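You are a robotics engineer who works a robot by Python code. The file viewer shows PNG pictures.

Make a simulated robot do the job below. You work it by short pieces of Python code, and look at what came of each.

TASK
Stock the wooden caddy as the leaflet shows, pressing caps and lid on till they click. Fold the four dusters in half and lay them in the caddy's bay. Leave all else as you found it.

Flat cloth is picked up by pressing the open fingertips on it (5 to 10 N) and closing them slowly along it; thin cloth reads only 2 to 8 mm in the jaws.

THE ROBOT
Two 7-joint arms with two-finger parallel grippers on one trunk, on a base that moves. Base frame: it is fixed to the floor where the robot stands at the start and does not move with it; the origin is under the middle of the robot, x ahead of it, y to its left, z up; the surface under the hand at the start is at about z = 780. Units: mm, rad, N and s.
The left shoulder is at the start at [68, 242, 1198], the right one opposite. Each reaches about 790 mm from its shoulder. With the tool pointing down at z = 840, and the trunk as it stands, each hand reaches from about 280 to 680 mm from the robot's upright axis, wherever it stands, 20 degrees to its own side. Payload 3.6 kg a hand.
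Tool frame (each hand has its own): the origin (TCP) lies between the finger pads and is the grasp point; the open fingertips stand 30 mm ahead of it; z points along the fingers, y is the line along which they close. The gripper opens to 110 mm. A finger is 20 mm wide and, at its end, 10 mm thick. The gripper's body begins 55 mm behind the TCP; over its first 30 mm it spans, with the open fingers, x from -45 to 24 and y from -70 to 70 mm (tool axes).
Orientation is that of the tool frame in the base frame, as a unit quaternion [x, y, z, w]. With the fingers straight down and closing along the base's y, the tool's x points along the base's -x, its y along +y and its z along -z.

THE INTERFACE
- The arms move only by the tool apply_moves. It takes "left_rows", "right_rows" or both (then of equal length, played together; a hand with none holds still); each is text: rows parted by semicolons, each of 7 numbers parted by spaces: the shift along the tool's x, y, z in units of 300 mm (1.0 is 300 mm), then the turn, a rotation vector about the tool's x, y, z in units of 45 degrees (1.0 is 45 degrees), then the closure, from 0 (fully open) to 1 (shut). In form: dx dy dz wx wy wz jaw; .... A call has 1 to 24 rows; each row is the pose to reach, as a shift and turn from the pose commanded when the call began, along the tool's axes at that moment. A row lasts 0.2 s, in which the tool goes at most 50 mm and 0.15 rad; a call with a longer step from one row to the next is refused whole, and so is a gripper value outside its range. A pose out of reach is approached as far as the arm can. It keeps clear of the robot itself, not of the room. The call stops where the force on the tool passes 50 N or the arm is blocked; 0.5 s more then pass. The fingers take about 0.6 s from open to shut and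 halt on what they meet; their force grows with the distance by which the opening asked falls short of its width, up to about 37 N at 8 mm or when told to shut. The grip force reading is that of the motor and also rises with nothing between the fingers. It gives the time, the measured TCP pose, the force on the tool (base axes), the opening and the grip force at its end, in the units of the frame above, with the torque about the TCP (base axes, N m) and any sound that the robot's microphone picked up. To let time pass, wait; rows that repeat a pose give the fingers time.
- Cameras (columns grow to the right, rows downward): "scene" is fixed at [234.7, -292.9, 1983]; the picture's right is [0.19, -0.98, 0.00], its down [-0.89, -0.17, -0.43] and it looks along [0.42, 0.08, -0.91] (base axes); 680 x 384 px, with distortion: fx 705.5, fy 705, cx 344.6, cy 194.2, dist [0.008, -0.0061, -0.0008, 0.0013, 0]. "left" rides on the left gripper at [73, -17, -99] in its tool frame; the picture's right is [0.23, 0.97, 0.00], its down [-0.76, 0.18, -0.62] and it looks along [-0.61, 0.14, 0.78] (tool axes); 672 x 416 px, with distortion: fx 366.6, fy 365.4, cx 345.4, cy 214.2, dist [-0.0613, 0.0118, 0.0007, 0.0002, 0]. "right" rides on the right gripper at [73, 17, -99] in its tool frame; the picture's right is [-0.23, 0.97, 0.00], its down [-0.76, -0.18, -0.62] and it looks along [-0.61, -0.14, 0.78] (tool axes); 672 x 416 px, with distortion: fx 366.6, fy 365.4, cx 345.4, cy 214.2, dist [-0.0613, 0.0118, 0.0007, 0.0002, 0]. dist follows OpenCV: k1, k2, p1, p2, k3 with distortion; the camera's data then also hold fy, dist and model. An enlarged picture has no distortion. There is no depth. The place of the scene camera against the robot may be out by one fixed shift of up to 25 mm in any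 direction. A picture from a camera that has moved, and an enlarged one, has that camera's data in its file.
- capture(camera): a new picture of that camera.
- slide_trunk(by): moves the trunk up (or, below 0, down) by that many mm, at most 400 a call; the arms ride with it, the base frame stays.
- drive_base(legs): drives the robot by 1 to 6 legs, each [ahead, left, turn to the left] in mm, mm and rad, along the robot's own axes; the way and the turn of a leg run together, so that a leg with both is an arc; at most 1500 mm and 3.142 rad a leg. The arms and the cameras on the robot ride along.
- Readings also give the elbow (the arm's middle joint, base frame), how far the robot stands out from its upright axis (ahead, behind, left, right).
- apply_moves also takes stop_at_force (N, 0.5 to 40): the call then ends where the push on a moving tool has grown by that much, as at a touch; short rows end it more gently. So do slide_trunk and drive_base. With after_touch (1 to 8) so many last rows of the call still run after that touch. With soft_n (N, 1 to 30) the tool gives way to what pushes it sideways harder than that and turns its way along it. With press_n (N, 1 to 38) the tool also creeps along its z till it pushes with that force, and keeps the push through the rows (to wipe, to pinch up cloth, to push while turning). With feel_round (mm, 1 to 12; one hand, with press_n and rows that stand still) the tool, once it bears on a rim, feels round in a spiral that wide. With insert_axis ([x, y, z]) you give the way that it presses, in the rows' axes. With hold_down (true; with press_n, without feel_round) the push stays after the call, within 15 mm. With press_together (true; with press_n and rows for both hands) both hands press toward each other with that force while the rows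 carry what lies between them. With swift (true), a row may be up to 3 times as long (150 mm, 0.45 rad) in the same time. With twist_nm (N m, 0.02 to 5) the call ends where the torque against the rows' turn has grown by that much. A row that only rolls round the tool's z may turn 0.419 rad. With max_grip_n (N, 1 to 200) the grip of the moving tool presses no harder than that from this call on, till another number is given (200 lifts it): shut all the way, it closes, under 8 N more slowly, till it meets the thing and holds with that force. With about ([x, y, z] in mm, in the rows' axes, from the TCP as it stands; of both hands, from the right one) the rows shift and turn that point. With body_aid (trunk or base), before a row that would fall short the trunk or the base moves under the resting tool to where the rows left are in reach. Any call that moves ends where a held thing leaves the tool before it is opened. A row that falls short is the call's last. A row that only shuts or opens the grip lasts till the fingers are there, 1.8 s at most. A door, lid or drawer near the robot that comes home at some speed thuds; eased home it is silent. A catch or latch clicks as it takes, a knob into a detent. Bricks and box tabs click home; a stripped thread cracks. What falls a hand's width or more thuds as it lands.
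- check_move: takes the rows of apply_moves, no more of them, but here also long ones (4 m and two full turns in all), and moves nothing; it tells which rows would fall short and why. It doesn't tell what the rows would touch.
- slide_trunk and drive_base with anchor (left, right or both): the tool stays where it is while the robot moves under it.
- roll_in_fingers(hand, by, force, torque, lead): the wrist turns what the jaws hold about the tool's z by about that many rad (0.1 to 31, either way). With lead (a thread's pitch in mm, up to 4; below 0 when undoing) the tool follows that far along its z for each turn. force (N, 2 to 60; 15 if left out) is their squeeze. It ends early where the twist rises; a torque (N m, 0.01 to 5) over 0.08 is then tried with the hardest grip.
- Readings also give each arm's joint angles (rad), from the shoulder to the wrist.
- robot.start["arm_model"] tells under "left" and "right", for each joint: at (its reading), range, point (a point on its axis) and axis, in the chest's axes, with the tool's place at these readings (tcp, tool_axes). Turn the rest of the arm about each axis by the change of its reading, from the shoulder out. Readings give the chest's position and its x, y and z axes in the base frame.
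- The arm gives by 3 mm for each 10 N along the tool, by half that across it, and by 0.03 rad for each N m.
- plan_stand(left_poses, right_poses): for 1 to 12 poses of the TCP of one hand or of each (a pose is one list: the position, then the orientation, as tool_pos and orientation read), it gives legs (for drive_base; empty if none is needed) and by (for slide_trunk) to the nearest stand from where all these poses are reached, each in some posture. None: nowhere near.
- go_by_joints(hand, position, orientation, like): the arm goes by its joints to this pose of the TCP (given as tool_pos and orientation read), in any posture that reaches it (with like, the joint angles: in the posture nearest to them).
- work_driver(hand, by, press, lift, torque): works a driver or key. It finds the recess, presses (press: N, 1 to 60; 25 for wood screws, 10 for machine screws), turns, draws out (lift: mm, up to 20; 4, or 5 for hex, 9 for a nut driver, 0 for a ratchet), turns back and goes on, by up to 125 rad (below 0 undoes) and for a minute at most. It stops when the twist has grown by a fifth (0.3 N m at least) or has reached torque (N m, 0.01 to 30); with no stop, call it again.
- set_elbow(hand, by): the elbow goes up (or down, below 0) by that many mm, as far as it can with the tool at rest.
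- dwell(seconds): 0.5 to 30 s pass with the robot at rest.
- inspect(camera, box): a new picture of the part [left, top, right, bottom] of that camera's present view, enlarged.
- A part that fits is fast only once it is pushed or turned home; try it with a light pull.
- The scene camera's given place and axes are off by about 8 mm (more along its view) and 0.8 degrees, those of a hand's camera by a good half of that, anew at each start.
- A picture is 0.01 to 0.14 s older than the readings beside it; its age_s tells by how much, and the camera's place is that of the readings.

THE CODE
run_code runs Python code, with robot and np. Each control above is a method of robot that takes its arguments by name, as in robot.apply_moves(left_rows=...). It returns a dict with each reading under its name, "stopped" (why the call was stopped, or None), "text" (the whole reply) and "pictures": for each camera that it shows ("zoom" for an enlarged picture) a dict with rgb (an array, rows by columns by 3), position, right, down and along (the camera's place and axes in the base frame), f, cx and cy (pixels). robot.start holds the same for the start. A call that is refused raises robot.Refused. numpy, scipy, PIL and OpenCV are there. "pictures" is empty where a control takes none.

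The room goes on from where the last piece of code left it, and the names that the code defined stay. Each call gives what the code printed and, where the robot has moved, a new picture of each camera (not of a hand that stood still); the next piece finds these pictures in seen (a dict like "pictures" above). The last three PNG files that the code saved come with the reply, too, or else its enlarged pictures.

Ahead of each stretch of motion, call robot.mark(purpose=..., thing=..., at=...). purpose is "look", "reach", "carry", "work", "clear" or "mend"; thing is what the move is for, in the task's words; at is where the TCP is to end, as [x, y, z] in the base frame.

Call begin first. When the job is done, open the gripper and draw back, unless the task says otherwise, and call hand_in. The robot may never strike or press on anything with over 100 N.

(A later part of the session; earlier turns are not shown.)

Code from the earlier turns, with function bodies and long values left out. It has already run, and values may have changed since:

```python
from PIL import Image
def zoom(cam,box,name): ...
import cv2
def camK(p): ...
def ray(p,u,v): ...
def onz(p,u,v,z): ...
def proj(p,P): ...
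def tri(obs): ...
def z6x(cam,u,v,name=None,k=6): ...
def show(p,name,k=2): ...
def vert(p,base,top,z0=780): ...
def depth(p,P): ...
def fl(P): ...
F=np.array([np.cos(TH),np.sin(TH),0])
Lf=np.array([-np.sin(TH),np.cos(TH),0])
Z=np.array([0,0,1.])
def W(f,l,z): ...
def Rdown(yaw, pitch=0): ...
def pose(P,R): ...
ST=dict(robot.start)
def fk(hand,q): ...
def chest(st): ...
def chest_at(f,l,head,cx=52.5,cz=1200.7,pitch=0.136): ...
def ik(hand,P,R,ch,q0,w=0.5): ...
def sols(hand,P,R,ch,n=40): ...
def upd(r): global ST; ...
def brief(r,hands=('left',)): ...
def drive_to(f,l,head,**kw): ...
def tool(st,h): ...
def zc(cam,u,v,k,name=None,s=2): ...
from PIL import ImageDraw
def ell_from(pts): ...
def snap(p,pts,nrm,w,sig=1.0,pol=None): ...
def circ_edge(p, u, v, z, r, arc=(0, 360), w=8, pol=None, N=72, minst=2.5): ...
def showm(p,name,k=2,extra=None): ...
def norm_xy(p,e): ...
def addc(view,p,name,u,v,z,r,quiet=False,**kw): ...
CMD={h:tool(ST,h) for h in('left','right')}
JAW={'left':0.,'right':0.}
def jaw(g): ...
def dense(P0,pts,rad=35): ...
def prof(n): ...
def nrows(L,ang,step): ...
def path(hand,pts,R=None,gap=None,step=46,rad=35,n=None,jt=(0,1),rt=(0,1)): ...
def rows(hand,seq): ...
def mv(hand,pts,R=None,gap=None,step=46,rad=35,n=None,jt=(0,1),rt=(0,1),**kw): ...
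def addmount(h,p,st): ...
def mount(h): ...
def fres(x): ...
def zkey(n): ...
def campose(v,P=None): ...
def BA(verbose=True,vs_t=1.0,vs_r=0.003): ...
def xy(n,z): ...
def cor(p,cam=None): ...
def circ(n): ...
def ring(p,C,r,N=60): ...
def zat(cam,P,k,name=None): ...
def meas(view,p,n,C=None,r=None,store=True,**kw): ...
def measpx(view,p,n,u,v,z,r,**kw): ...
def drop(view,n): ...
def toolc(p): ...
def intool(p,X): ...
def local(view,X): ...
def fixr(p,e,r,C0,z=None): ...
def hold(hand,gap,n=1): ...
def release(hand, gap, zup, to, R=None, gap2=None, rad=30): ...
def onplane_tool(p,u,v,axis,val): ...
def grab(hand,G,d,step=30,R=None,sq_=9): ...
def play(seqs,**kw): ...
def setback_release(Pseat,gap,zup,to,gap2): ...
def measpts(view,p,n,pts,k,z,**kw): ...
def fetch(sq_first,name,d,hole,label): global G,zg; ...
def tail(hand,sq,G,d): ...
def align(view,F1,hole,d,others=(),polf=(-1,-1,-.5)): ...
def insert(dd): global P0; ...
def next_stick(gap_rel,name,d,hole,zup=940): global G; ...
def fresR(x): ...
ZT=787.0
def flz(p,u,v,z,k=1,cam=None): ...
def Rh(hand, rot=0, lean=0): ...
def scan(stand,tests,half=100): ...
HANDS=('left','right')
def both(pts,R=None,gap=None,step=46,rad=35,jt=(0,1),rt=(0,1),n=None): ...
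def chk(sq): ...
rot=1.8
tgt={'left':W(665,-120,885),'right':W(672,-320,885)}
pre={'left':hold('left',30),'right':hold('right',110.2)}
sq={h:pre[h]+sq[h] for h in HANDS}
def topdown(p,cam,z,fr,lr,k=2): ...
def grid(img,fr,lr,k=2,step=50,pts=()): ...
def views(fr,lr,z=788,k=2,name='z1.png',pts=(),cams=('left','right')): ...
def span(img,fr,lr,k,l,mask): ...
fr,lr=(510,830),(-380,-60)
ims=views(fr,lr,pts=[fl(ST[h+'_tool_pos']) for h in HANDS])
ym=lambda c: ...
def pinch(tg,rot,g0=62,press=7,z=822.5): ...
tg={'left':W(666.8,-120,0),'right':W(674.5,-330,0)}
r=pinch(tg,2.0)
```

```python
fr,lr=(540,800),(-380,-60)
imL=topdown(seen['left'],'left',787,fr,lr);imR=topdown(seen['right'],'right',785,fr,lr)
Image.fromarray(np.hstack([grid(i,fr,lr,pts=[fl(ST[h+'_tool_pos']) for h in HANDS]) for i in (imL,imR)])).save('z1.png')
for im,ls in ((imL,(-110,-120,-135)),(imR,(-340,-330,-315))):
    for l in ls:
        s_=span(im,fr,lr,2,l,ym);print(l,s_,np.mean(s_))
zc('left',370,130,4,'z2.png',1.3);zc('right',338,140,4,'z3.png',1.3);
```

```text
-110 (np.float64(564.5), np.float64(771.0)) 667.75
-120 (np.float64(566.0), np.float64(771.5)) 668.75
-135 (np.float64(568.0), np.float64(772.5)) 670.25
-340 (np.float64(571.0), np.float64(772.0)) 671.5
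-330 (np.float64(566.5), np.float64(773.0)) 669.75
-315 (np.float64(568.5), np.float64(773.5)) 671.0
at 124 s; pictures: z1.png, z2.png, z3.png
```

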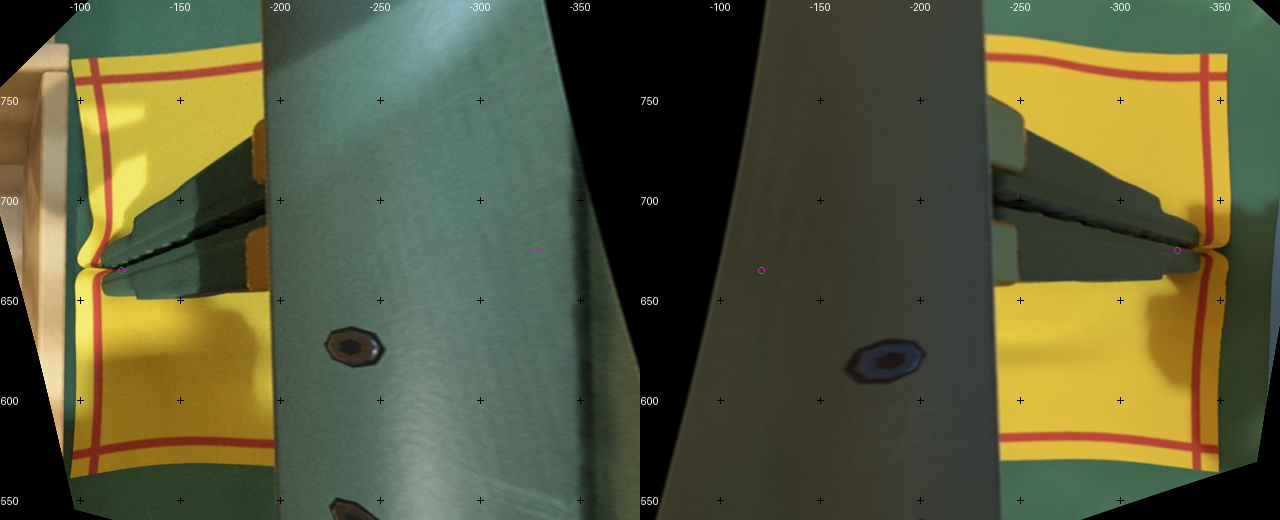

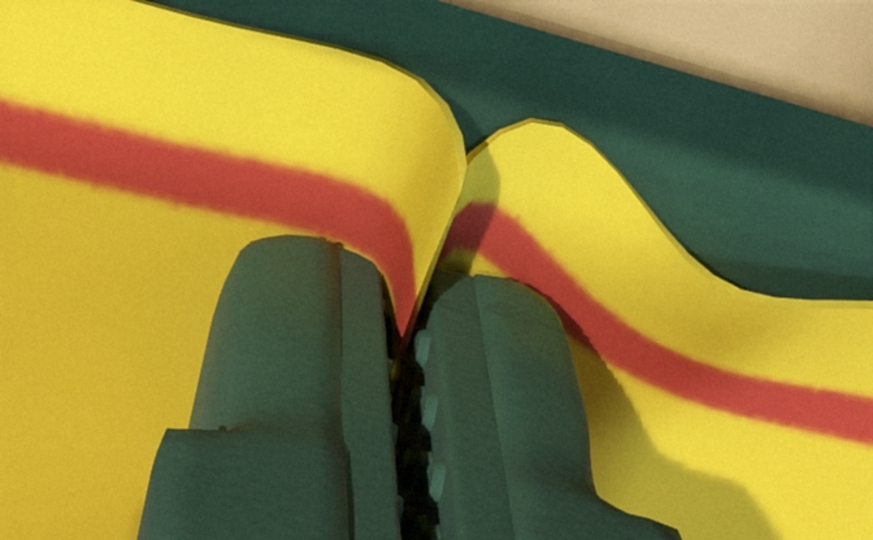

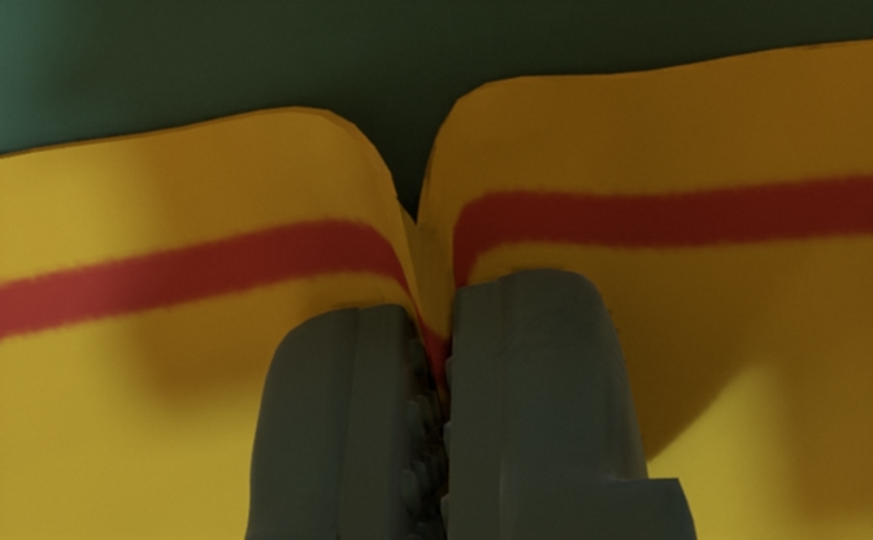

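```python
def after_press(tg,rot):
    for h in HANDS: CMD[h]=(np.r_[tg[h][:2],ST[h+'_tool_pos'][2]-2.4],Rh(h,rot))
after_press(tg,2.0)
DZ={'left':0,'right':-3}
pts={'left':[W(666.8,-121,900),W(668,-121,1000)],'right':[W(674.5,-329,897),W(675,-328,997)]}
sq=both(pts,step=32)
if chk(sq):
    robot.mark(purpose='work',thing='yellow duster',at=list(pts['left'][-1]))
    r=play(sq)
```

```text
8 rows: every row is in reach
t 126.3 stopped: None
  left pos [ 558.2 -384.3  999.5] fl [ 666.89 -120.54] F [-0.4, 0.3, -0.5] T [-0.05, -0.05, 0.0] gap 2.2 grip 29.3 q [1.635, -0.215, -1.517, 1.281, 2.133, -1.976, 0.677]
  right pos [ 479.8 -576.8  996.6] fl [ 674.65 -328.25] F [0.3, 0.0, -0.3] T [0.01, 0.03, 0.01] gap 2.2 grip 18.0 q [1.511, 1.185, -1.372, 1.944, 2.157, -1.97, -0.279]
   off target [-0.82  0.87 -0.5 ] rot [-0.1  -0.06 -0.13]
   off target [-0.42 -0.09 -0.4 ] rot [ 0.16 -0.03 -0.29]
at 126 s; pictures: scene, right, left
```

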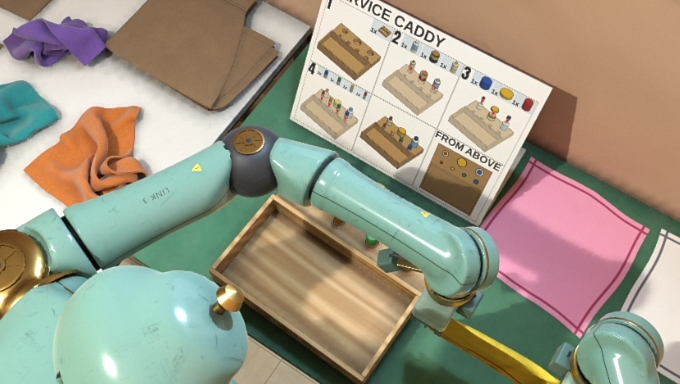

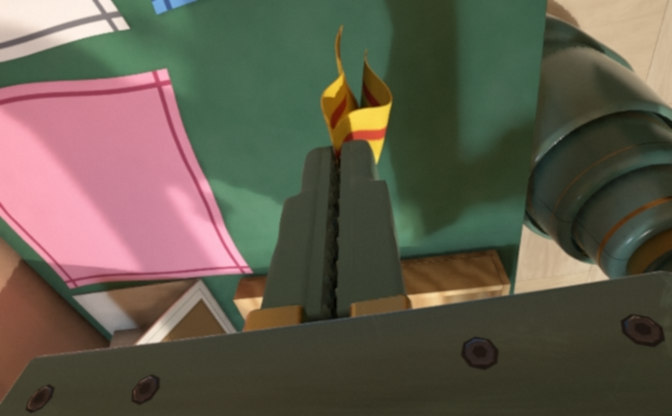

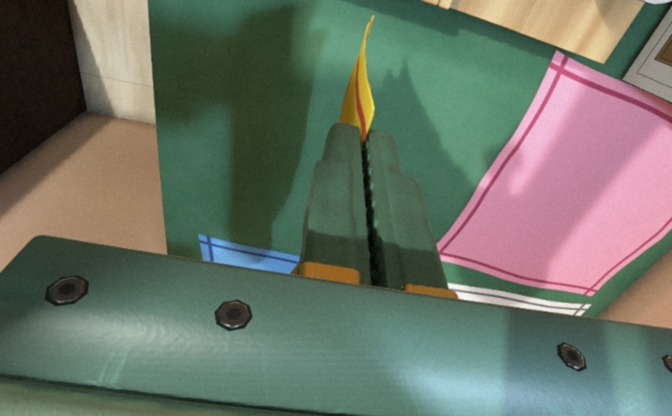

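```python
L20=seen['left'];L20['cam']='left';R20=seen['right'];R20['cam']='right'
print('floor line',[flz(L20,u,v,0) for u,v in ((85,112),(155,125))])
print('table front edge',[flz(L20,u,v,ZT) for u,v in ((148,0),(165,252))])
print('blue',[flz(L20,u,v,ZT+1) for u,v in ((199,235),(298,257))],'white',[flz(L20,u,v,ZT+1) for u,v in ((445,284),(585,303))])
W1=zc('left',100,130,1.6,'z1.png',2)
for h,p,tips in (('left',L20,[(374,16)]),('right',R20,[(341,26),(366,49)])):
    for u,v in tips: print(h,[ (z,flz(p,u,v,z)) for z in (850,865,880)])
```

```text
floor line [array([ -33.1, -704.8]), array([ 187.4, -698.4])]
table front edge [array([ 515. , -132.1]), array([ 518.1, -403.1])]
blue [array([ 557.7, -363.8]), array([ 672.4, -370.6])] white [array([ 862.9, -373.2]), array([1074. , -364.6])]
left [(850, array([673.9, -92.6])), (865, array([672.1, -90.4])), (880, array([670.2, -88.2]))]
right [(850, array([ 670.7, -353.7])), (865, array([ 670.1, -356.6])), (880, array([ 669.4, -359.6]))]
right [(850, array([ 658.3, -337.6])), (865, array([ 658.4, -341.6])), (880, array([ 658.6, -345.6]))]
at 128 s; pictures: z1.png
```

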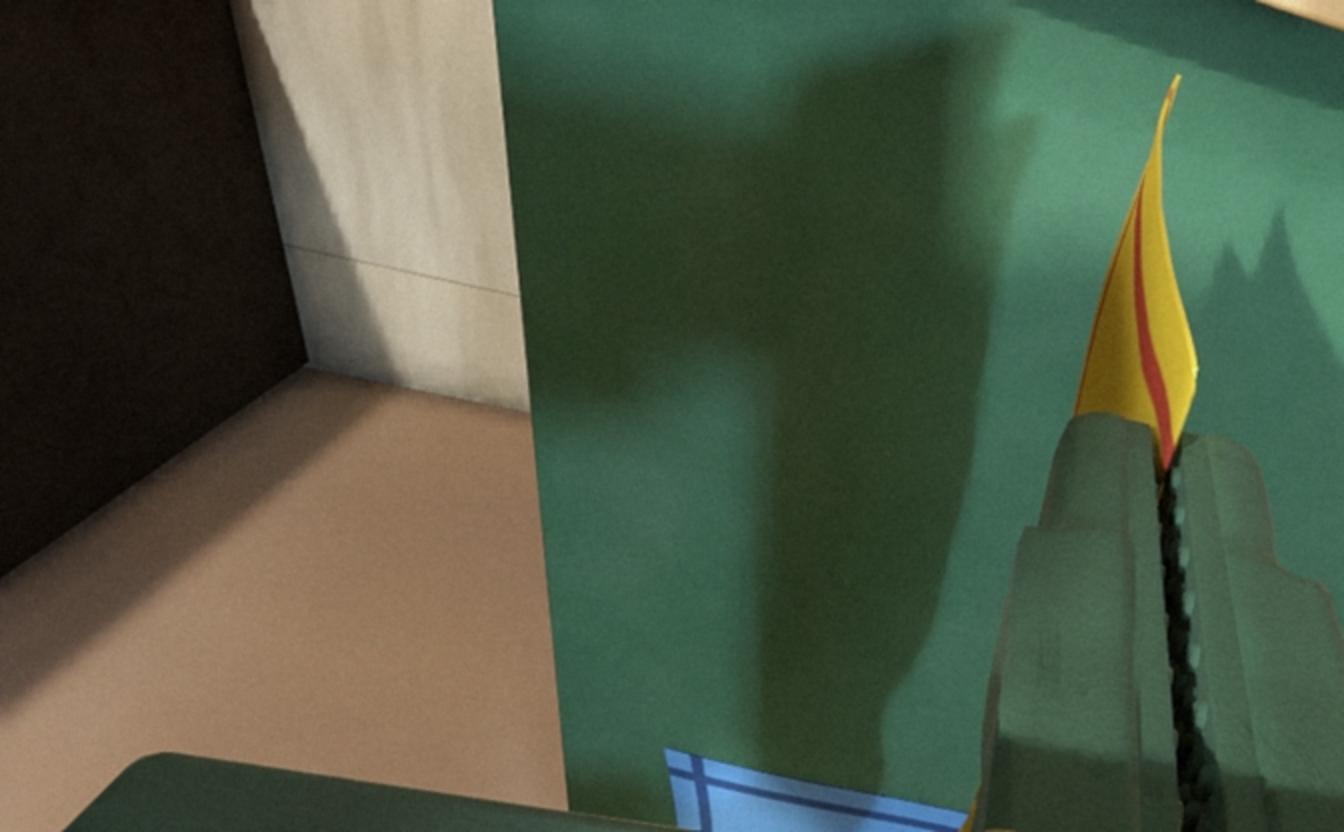

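```python
BAYL=81.0;BROT=-1.2;ZF=791.5
def pair(fc,lc,z,rot,half,lean=0,tip=True):
    # z, fc: fingertip place (left-hand frame); returns TCP pose of each hand
    out={}
    for h,sg in (('left',1),('right',-1)):
        R=Rh(h,rot,lean);P=W(fc-sg*half*np.sin(np.radians(rot)),lc+sg*half*np.cos(np.radians(rot)),z+DZ[h])
        out[h]=(P-30*R.apply([0,0,1]),R)
    return out
half=103.5
A_=pair(690,BAYL,968,BROT,half);B_=pair(702,BAYL,ZF+122,BROT,half)
sq=both({h:[A_[h][0],B_[h][0]] for h in HANDS},{h:B_[h][1] for h in HANDS},step=34,rad=18,rt=(0,.8))
print(np.array([np.linalg.norm(a[0]-b[0]) for a,b in zip(sq['left'],sq['right'])]))
if chk(sq):
    robot.mark(purpose='carry',thing='yellow duster',at=list(pair(599,BAYL,ZF+12,BROT,half,15)['left'][0]))
    r=play(sq)
```

```text
[207.12 207.09 207.05 207.02 207.   206.98 206.97 206.97 206.97 206.98
 207.02 207.02 207.02]
13 rows: every row is in reach
t 130.7 stopped: None
  left pos [ 717.3 -120.8  942.9] fl [703.46 185.08] F [-0.2, 0.0, 0.0] T [-0.01, 0.01, 0.02] gap 2.2 grip 28.9 q [1.431, 0.744, -1.456, 1.99, 1.984, -1.932, 0.346]
  right pos [ 628.9 -308.   940.1] fl [699.93 -21.91] F [0.3, -0.2, -0.1] T [0.03, 0.05, 0.02] gap 2.2 grip 18.2 q [1.529, 0.333, -1.576, 1.735, 1.99, -1.864, 0.375]
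   off target [-0.4   0.84 -0.6 ] rot [-0.16  0.04  0.34]
   off target [ 0.32  0.48 -0.4 ] rot [ 0.04  0.16 -0.08]
at 131 s; pictures: scene, right, left
```

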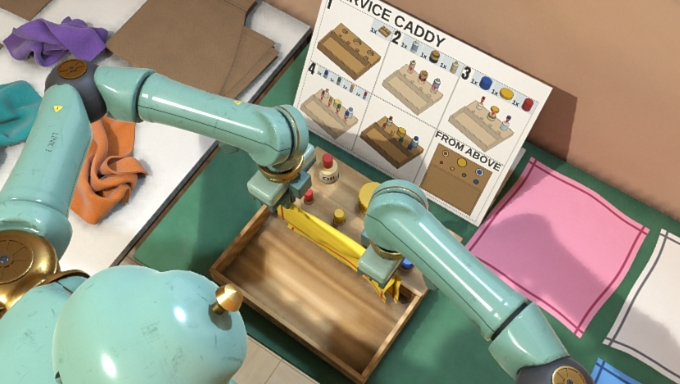

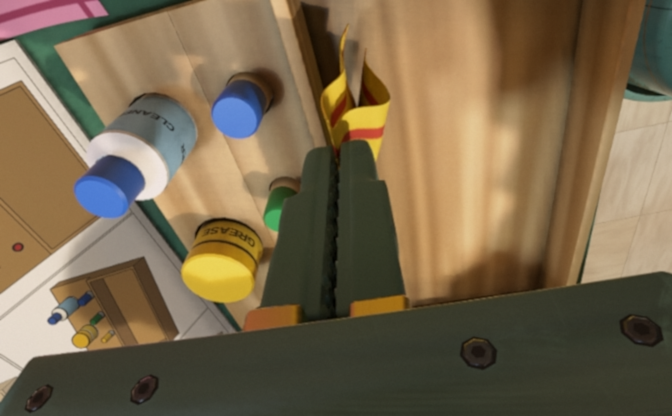

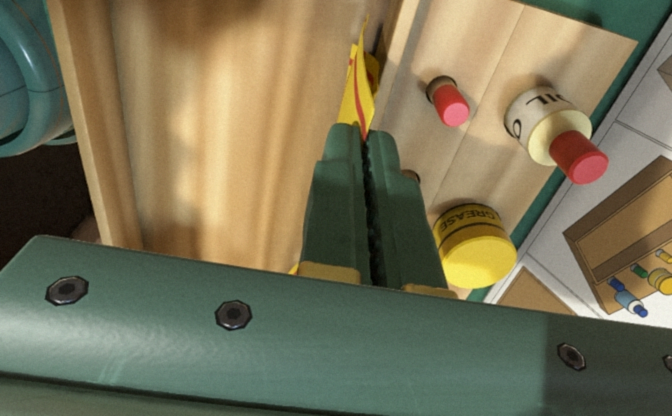

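```python
zc('scene',340,255,4,'z1.png',2);zc('right',350,90,2.6,'z2.png',1.4);zc('left',360,80,2.6,'z3.png',1.4);
```

```text
at 132 s; pictures: z1.png, z2.png, z3.png
```

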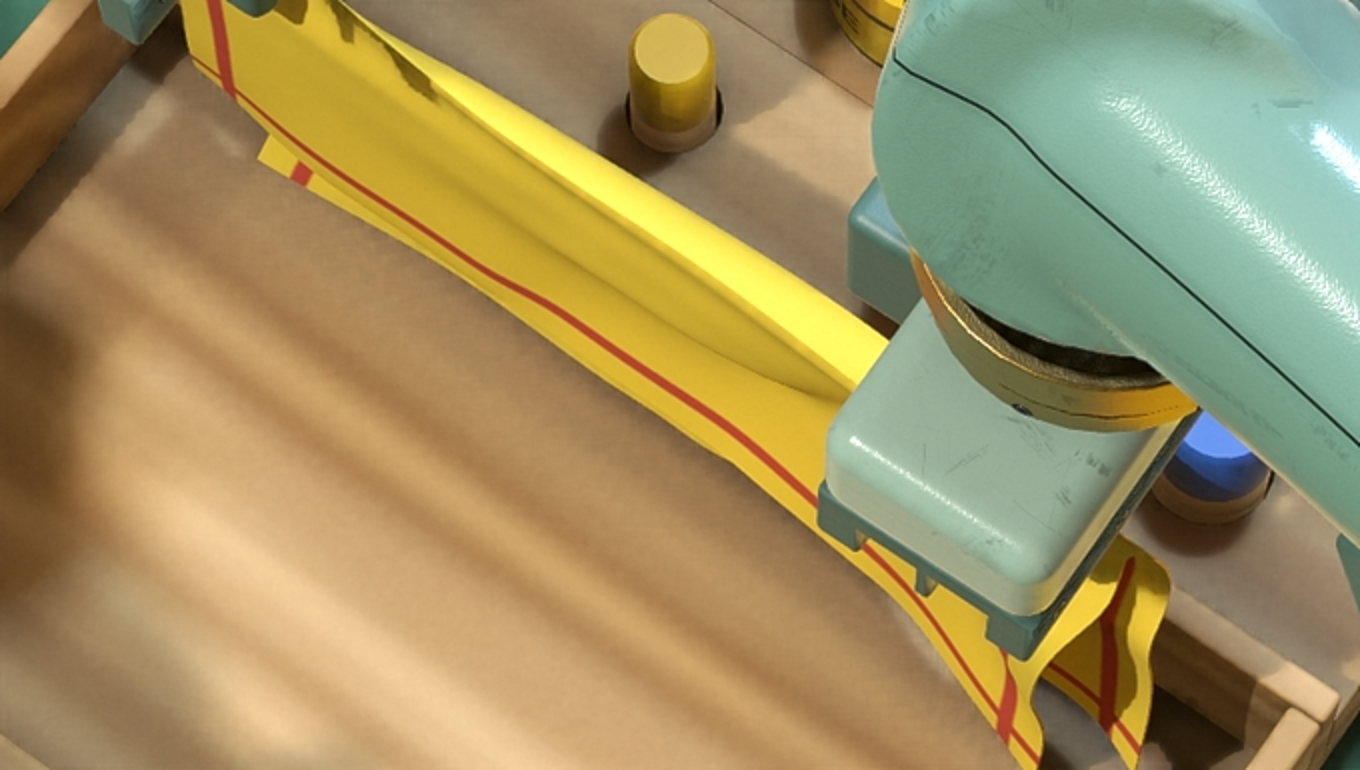

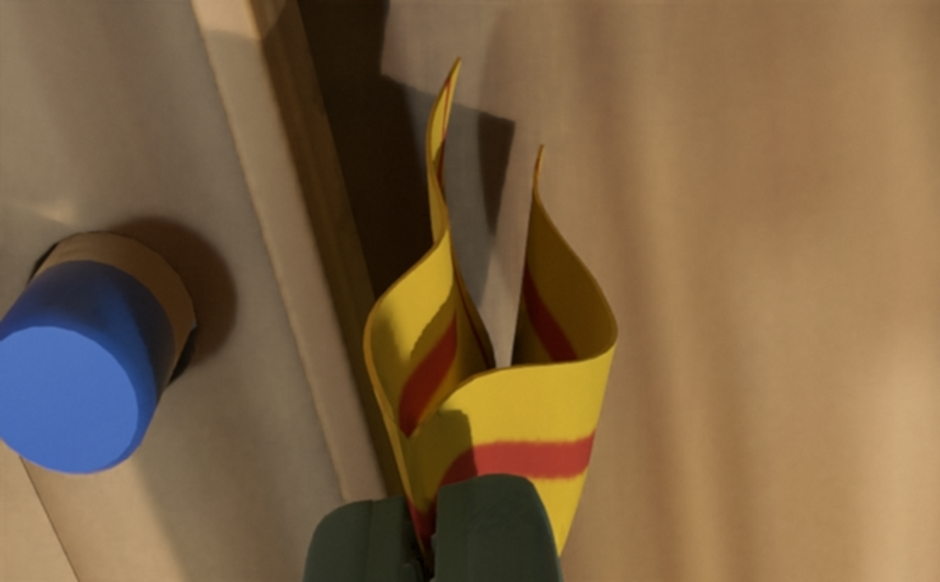

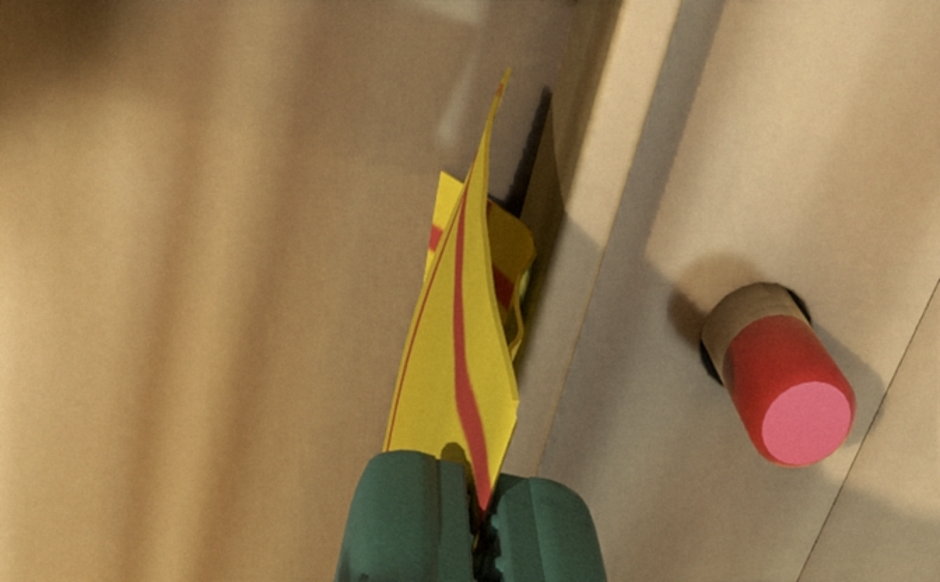

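```python
from scipy.interpolate import PchipInterpolator
def laypath(f0,lc,zf,Lh,half,rot,lean_end=15,hend=12,n=14,h0=None):
    keys=np.array([(h0 or Lh+17,0),(Lh+2,6),(Lh-10,30),(Lh-25,53),(Lh-50,77),(Lh-75,93),(hend,Lh-3)],float)
    keys[2:6,1]*=Lh/105
    s=np.r_[0,np.cumsum(np.linalg.norm(np.diff(keys,axis=0),axis=1))];sp=PchipInterpolator(s,keys)
    out={h:[] for h in HANDS}
    for t in prof(n):
        hh,x=sp(t*s[-1]);pp=pair(f0-x,lc,zf+hh,rot,half,lean_end*np.clip((t-.25)/.75,0,1))
        for h in HANDS: out[h].append((pp[h][0],pp[h][1],JAW[h]))
    return out
sq=laypath(702,BAYL,ZF,105,half,BROT)
if chk(sq): r=play(sq)
```

```text
14 rows: every row is in reach
t 135.1 stopped: None
  left pos [617.2 -75.3 832.3] fl [593.51 185.36] F [-0.8, 0.2, 3.0] T [-0.01, 0.0, 0.01] gap 2.2 grip 29.3 q [1.059, 0.805, -1.658, 2.347, 1.18, -1.84, 0.667]
  right pos [ 528.8 -262.2  828.4] fl [589.85 -21.36] F [-0.2, -0.1, 0.0] T [0.04, -0.01, 0.01] gap 2.2 grip 18.5 q [1.253, 0.372, -1.826, 2.117, 1.312, -1.831, 0.806]
   off target [-0.52  1.02 -0.18] rot [-0.31  0.16 -0.08]
   off target [ 0.19  0.96 -1.08] rot [-0.02  0.09  0.12]
at 135 s; pictures: scene, right, left
```

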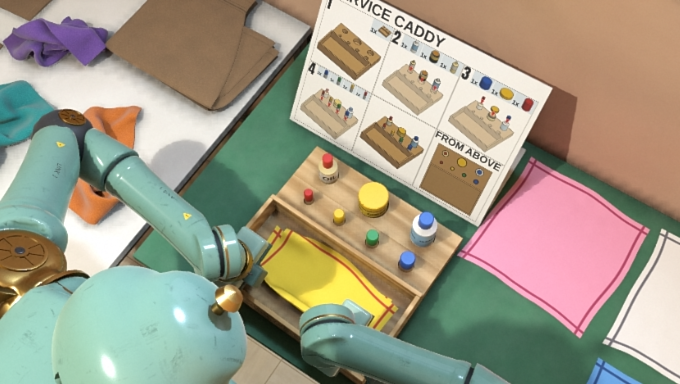

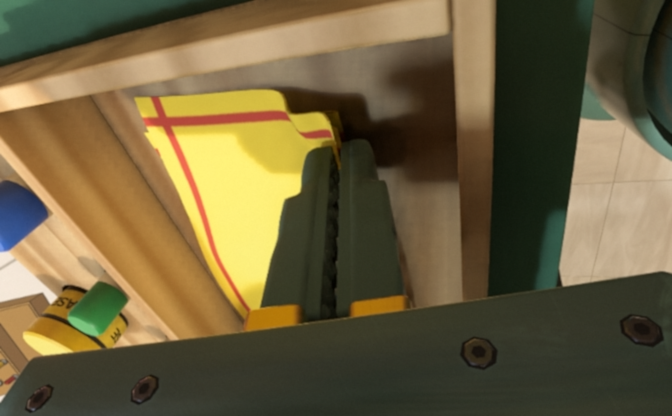

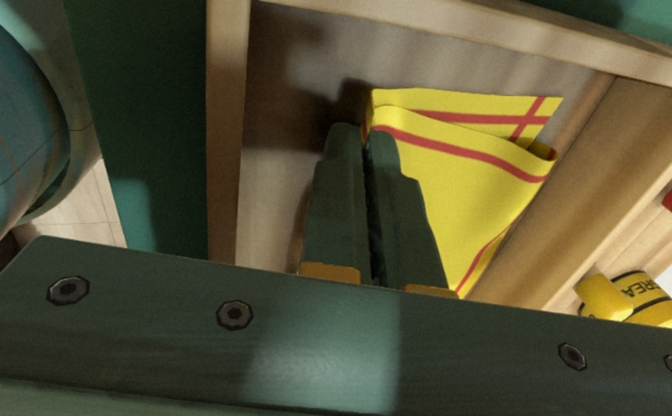

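```python
zc('scene',325,280,3.2,'z1.png',2);zc('right',250,140,2.4,'z2.png',1.5);zc('left',460,130,2.6,'z3.png',1.5);
```

```text
at 135 s; pictures: z1.png, z2.png, z3.png
```

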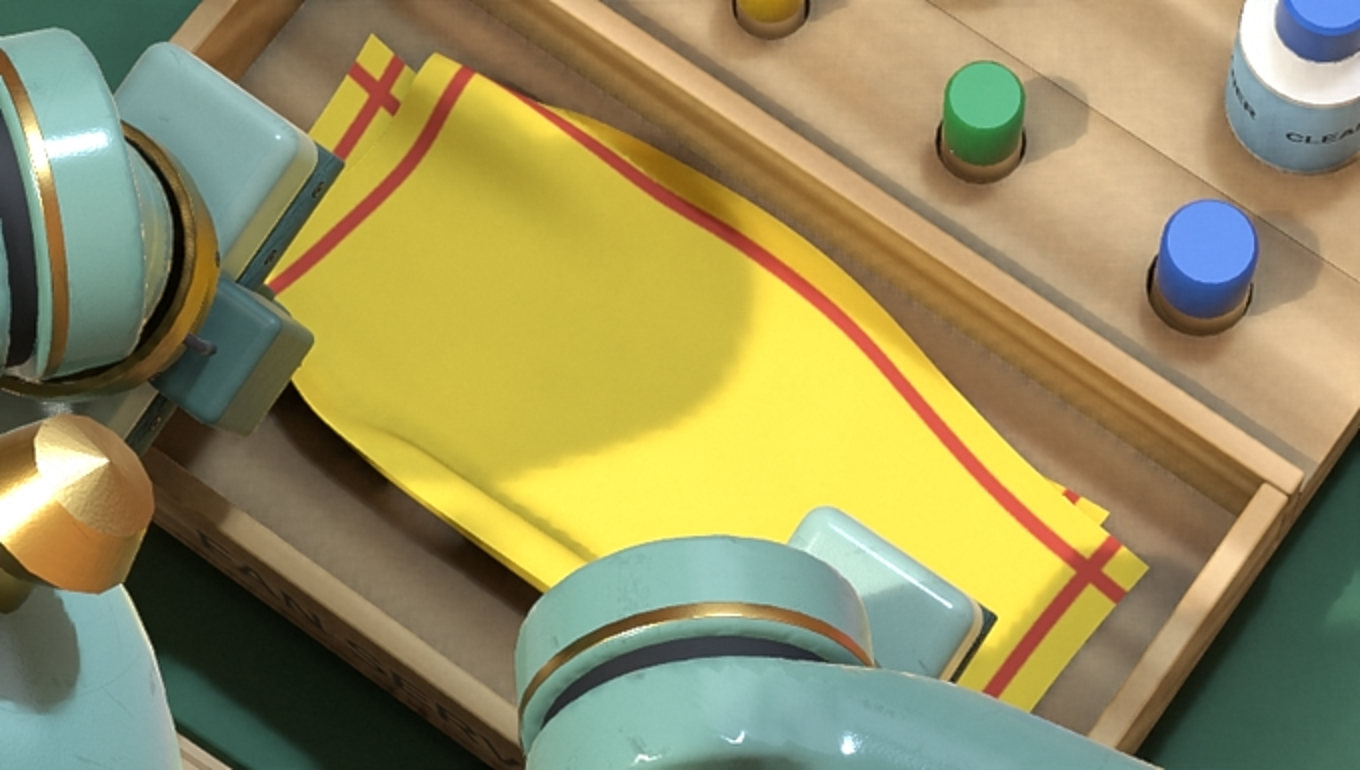

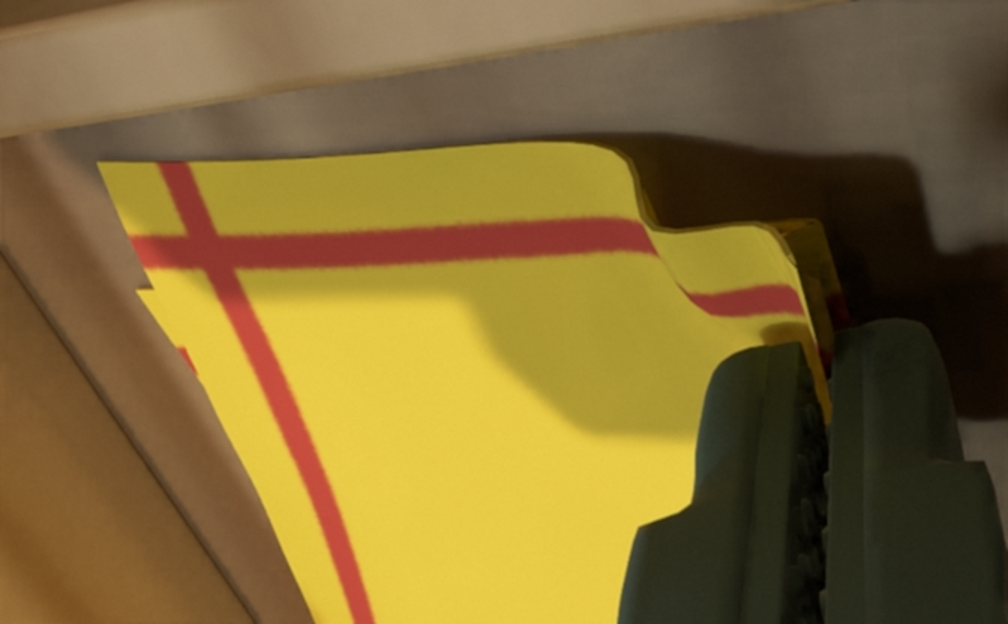

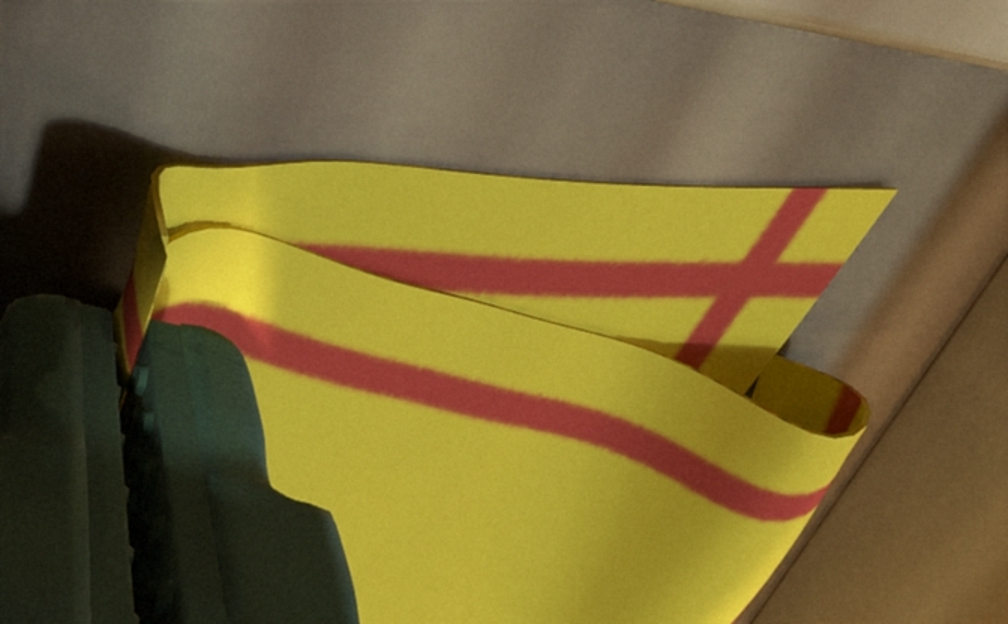

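```python
Lz=zc('left',460,130,2.6);Rz=zc('right',250,140,2.4);Sz=zc('scene',325,280,3.2)
print('lower corner',tri([(cor(Lz),897/1.5,189/1.5),(cor(Sz),373/2,34/2)]),)
X,e=tri([(cor(Lz),897/1.5,189/1.5),(cor(Sz),373/2,34/2)]);print(fl(X),X[2])
X,e=tri([(cor(Lz),850/1.5,434/1.5),(cor(Sz),437/2,54/2)]);print('roll',fl(X),X[2],e)
print('tip',flz(Lz,775,356,793,1.5),flz(Lz,752,392,793,1.5))
X,e=tri([(cor(Rz),98/1.5,162/1.5),(cor(Sz),1149/2,569/2)]);print('right upper',fl(X),X[2],e)
X,e=tri([(cor(Rz),136/1.5,289/1.5),(cor(Sz),1109/2,513/2)]);print('right lower',fl(X),X[2],e)
print('front wall top inner',flz(seen['left'],249,10,837,1,'left'),flz(seen['left'],237,250,837,1,'left'),flz(seen['right'],452,10,834,1,'right'),flz(seen['right'],461,290,834,1,'right'))
```

```text
lower corner (array([719.25, -92.42, 796.25]), [1.5, 1.5])
[693.56 211.75] 796.252683719841
roll [694.24 187.85] 809.6595328413691 [0.2, 0.2]
tip [695.7 189. ] [695.5 183.7]
right upper [688.65 -56.59] 789.275334126396 [2.3, 2.3]
right lower [696.28 -39.26] 788.2628066152964 [2.6, 2.6]
front wall top inner [556.5 234.6] [556.  166.9] [552.5 -75.6] [555.4   8.7]
at 135 s; pictures: 202_zoom.png, 203_zoom.png, 204_zoom.png
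```

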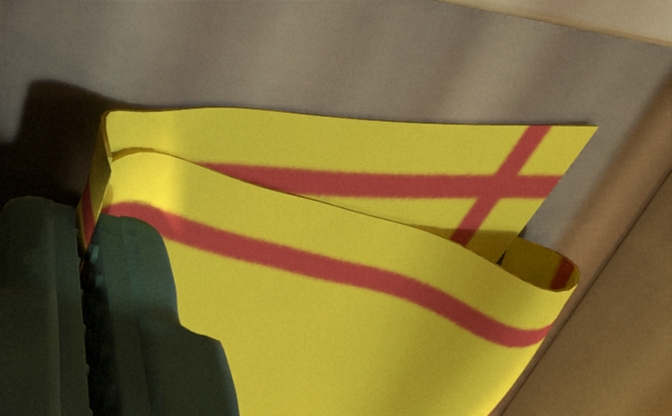

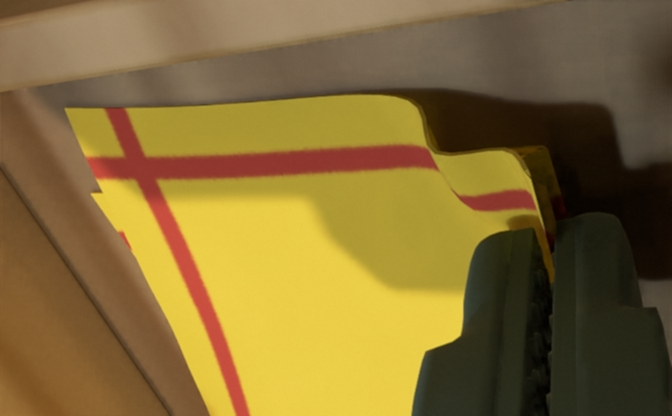

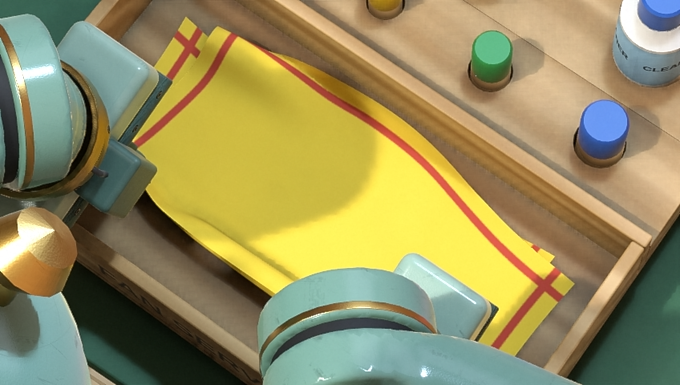

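```python
sq={h:[] for h in HANDS}
for t in (0.33,0.66,1):
    pp=pair(599-12*t,BAYL,ZF+12+5*t,BROT,half,15-13*t)
    for h in HANDS: sq[h].append((pp[h][0],pp[h][1],JAW[h]))
for h in HANDS: sq[h].append((pp[h][0],pp[h][1],jaw(20)))
for z in (27,50,80,100):
    pp=pair(587+(z-17)*.25,BAYL,ZF+z,BROT,half,2)
    for h in HANDS: sq[h].append((pp[h][0],pp[h][1],jaw(20 if z<40 else 30)))
if chk(sq):
    robot.mark(purpose='clear',thing='yellow duster',at=list(pp['left'][0]))
    r=play(sq)
    zc('scene',315,285,3,'z1.png',2)
```

```text
8 rows: every row is in reach
t 137.5 stopped: None
  left pos [630.  -81.3 920.9] fl [607.64 185.16] F [-0.1, 0.3, 0.1] T [-0.04, 0.0, -0.01] gap 29.9 grip 0.0 q [1.367, 0.813, -1.555, 2.346, 1.822, -1.909, 0.625]
  right pos [ 541.3 -269.3  918. ] fl [604.16 -22.69] F [0.2, -0.2, 0.0] T [0.04, 0.03, 0.01] gap 29.9 grip 0.1 q [1.501, 0.393, -1.684, 2.107, 1.845, -1.819, 0.688]
   off target [-0.85  1.11 -0.58] rot [-0.04  0.01 -0.23]
   off target [-0.44 -0.06 -0.48] rot [ 0.28 -0.06 -0.23]
at 138 s; pictures: scene, right, left, z1.png
```

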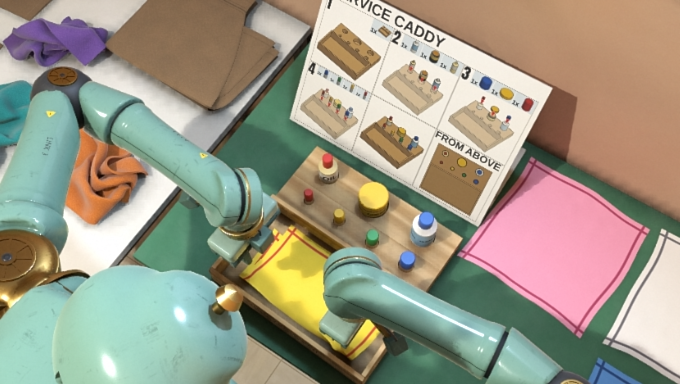

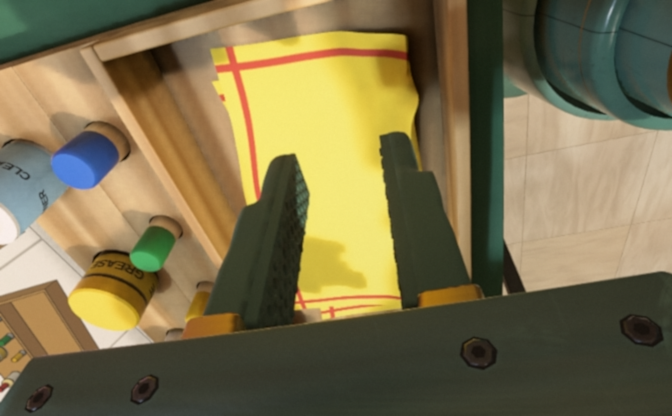

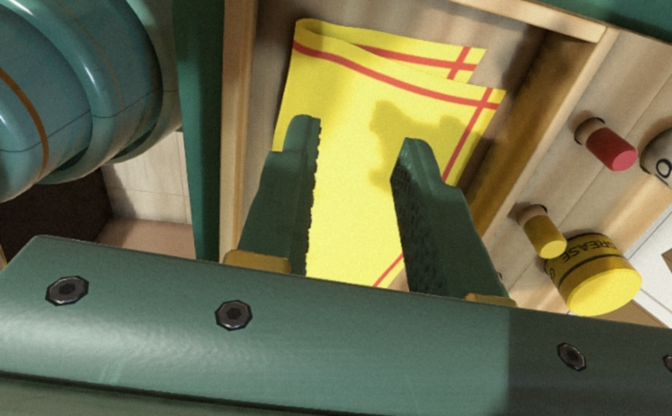

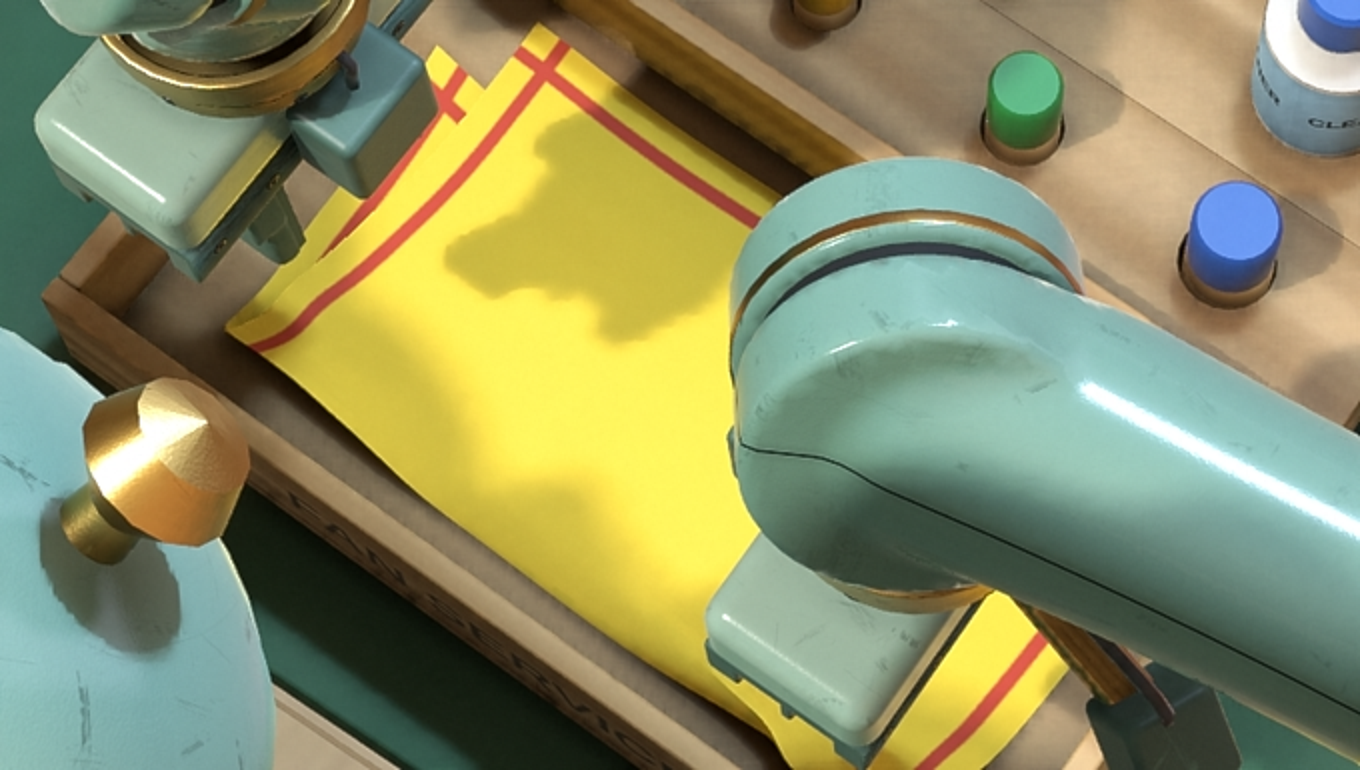

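```python
Lz=zc('left',395,70,2.8,'z1.png',2);Rz=zc('right',315,85,2.8,'z2.png',2);Sz=zc('scene',315,285,3)
ims=views((530,740),(-90,250),z=795,k=2,name='z3.png')
```

```text
at 138 s; pictures: z1.png, z2.png, z3.png
```

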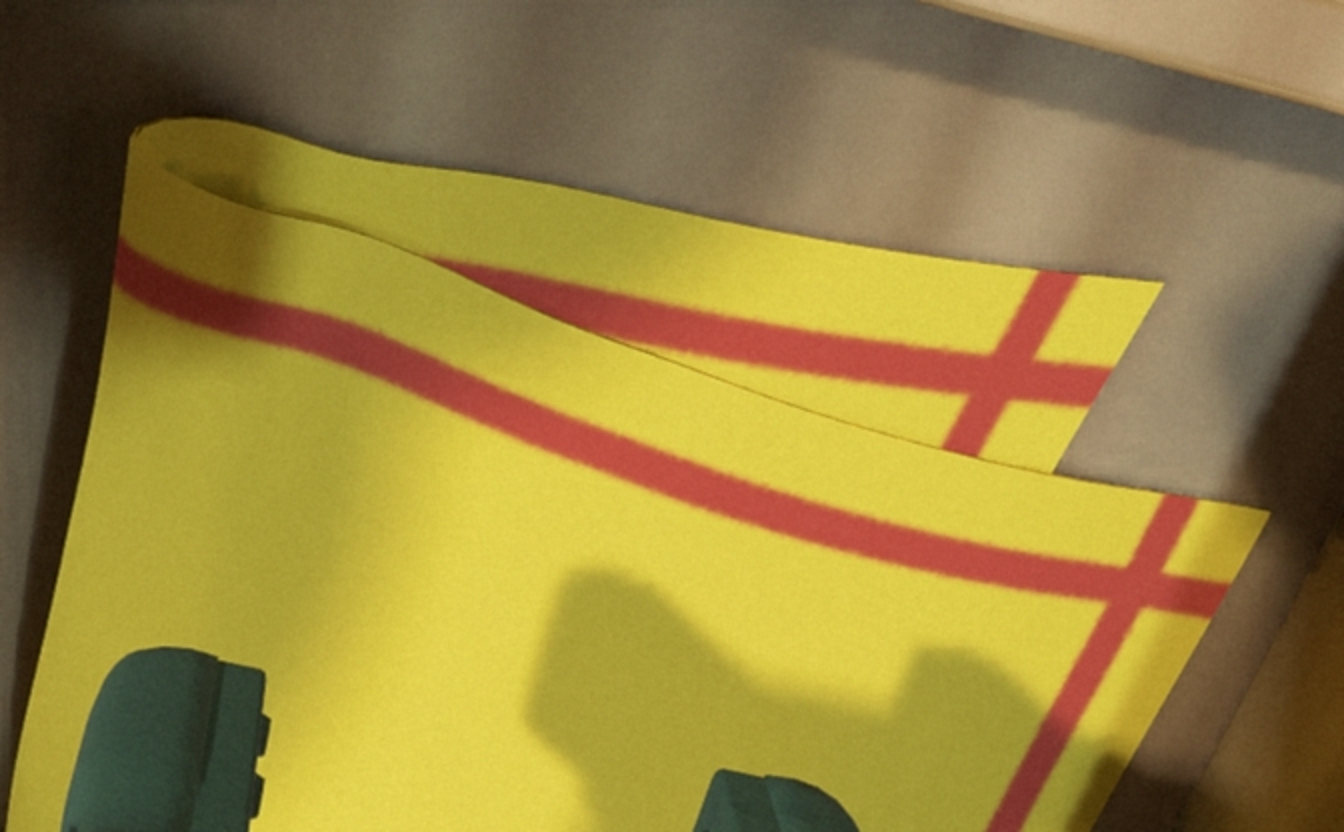

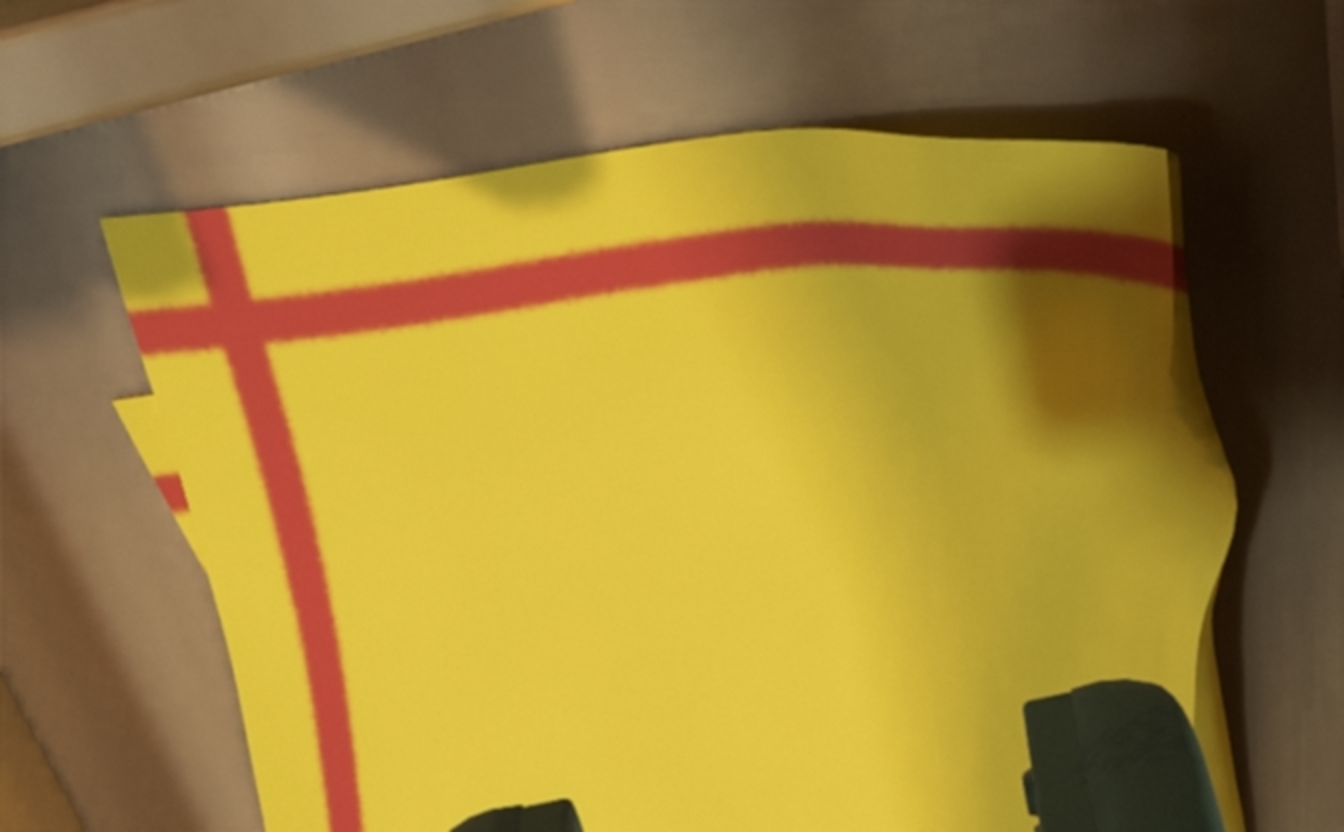

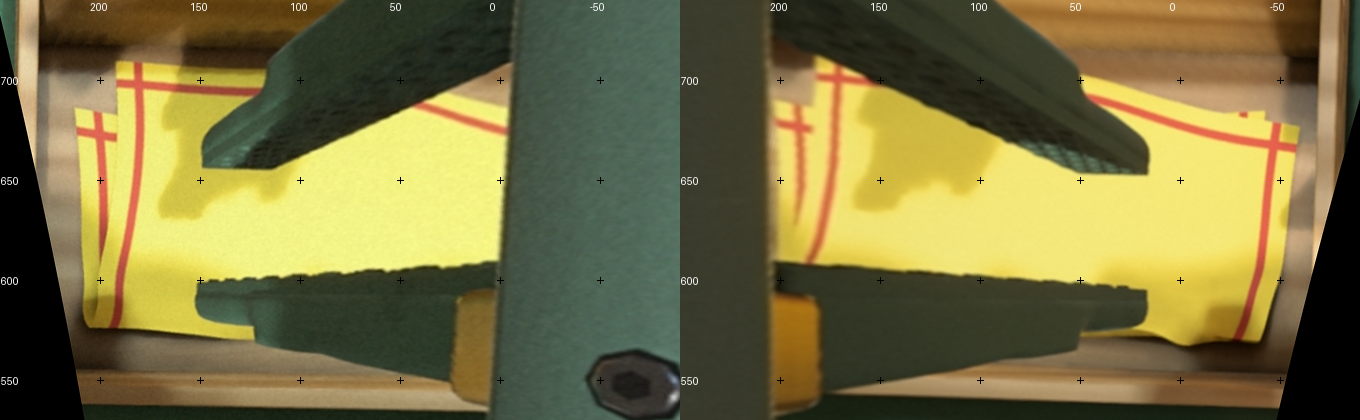

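```python
RL=Rh('left',BROT)
robot.mark(purpose='mend',thing='yellow duster',at=list(W(686,198,821)))
sq={'left':path('left',[W(680,178,885),W(694,177,850),W(694,177,826)],RL,0,step=40,rad=20,jt=(0,.6))}
if chk(sq):
    r=play(sq)
    zc('left',420,110,2.4,'z1.png',1.6)
```

```text
5 rows: every row is in reach
t 139.1 stopped: None
  left pos [ 704.7 -123.5  825.8] fl [693.09 177.44] F [-0.3, 0.5, 2.2] T [0.0, 0.02, 0.0] gap 0.0 grip 29.0 q [1.161, 0.679, -1.482, 1.861, 1.627, -1.74, 0.208]
   off target [-0.65  0.77 -0.2 ] rot [ 0.    0.   -0.08]
at 139 s; pictures: scene, left, z1.png
```

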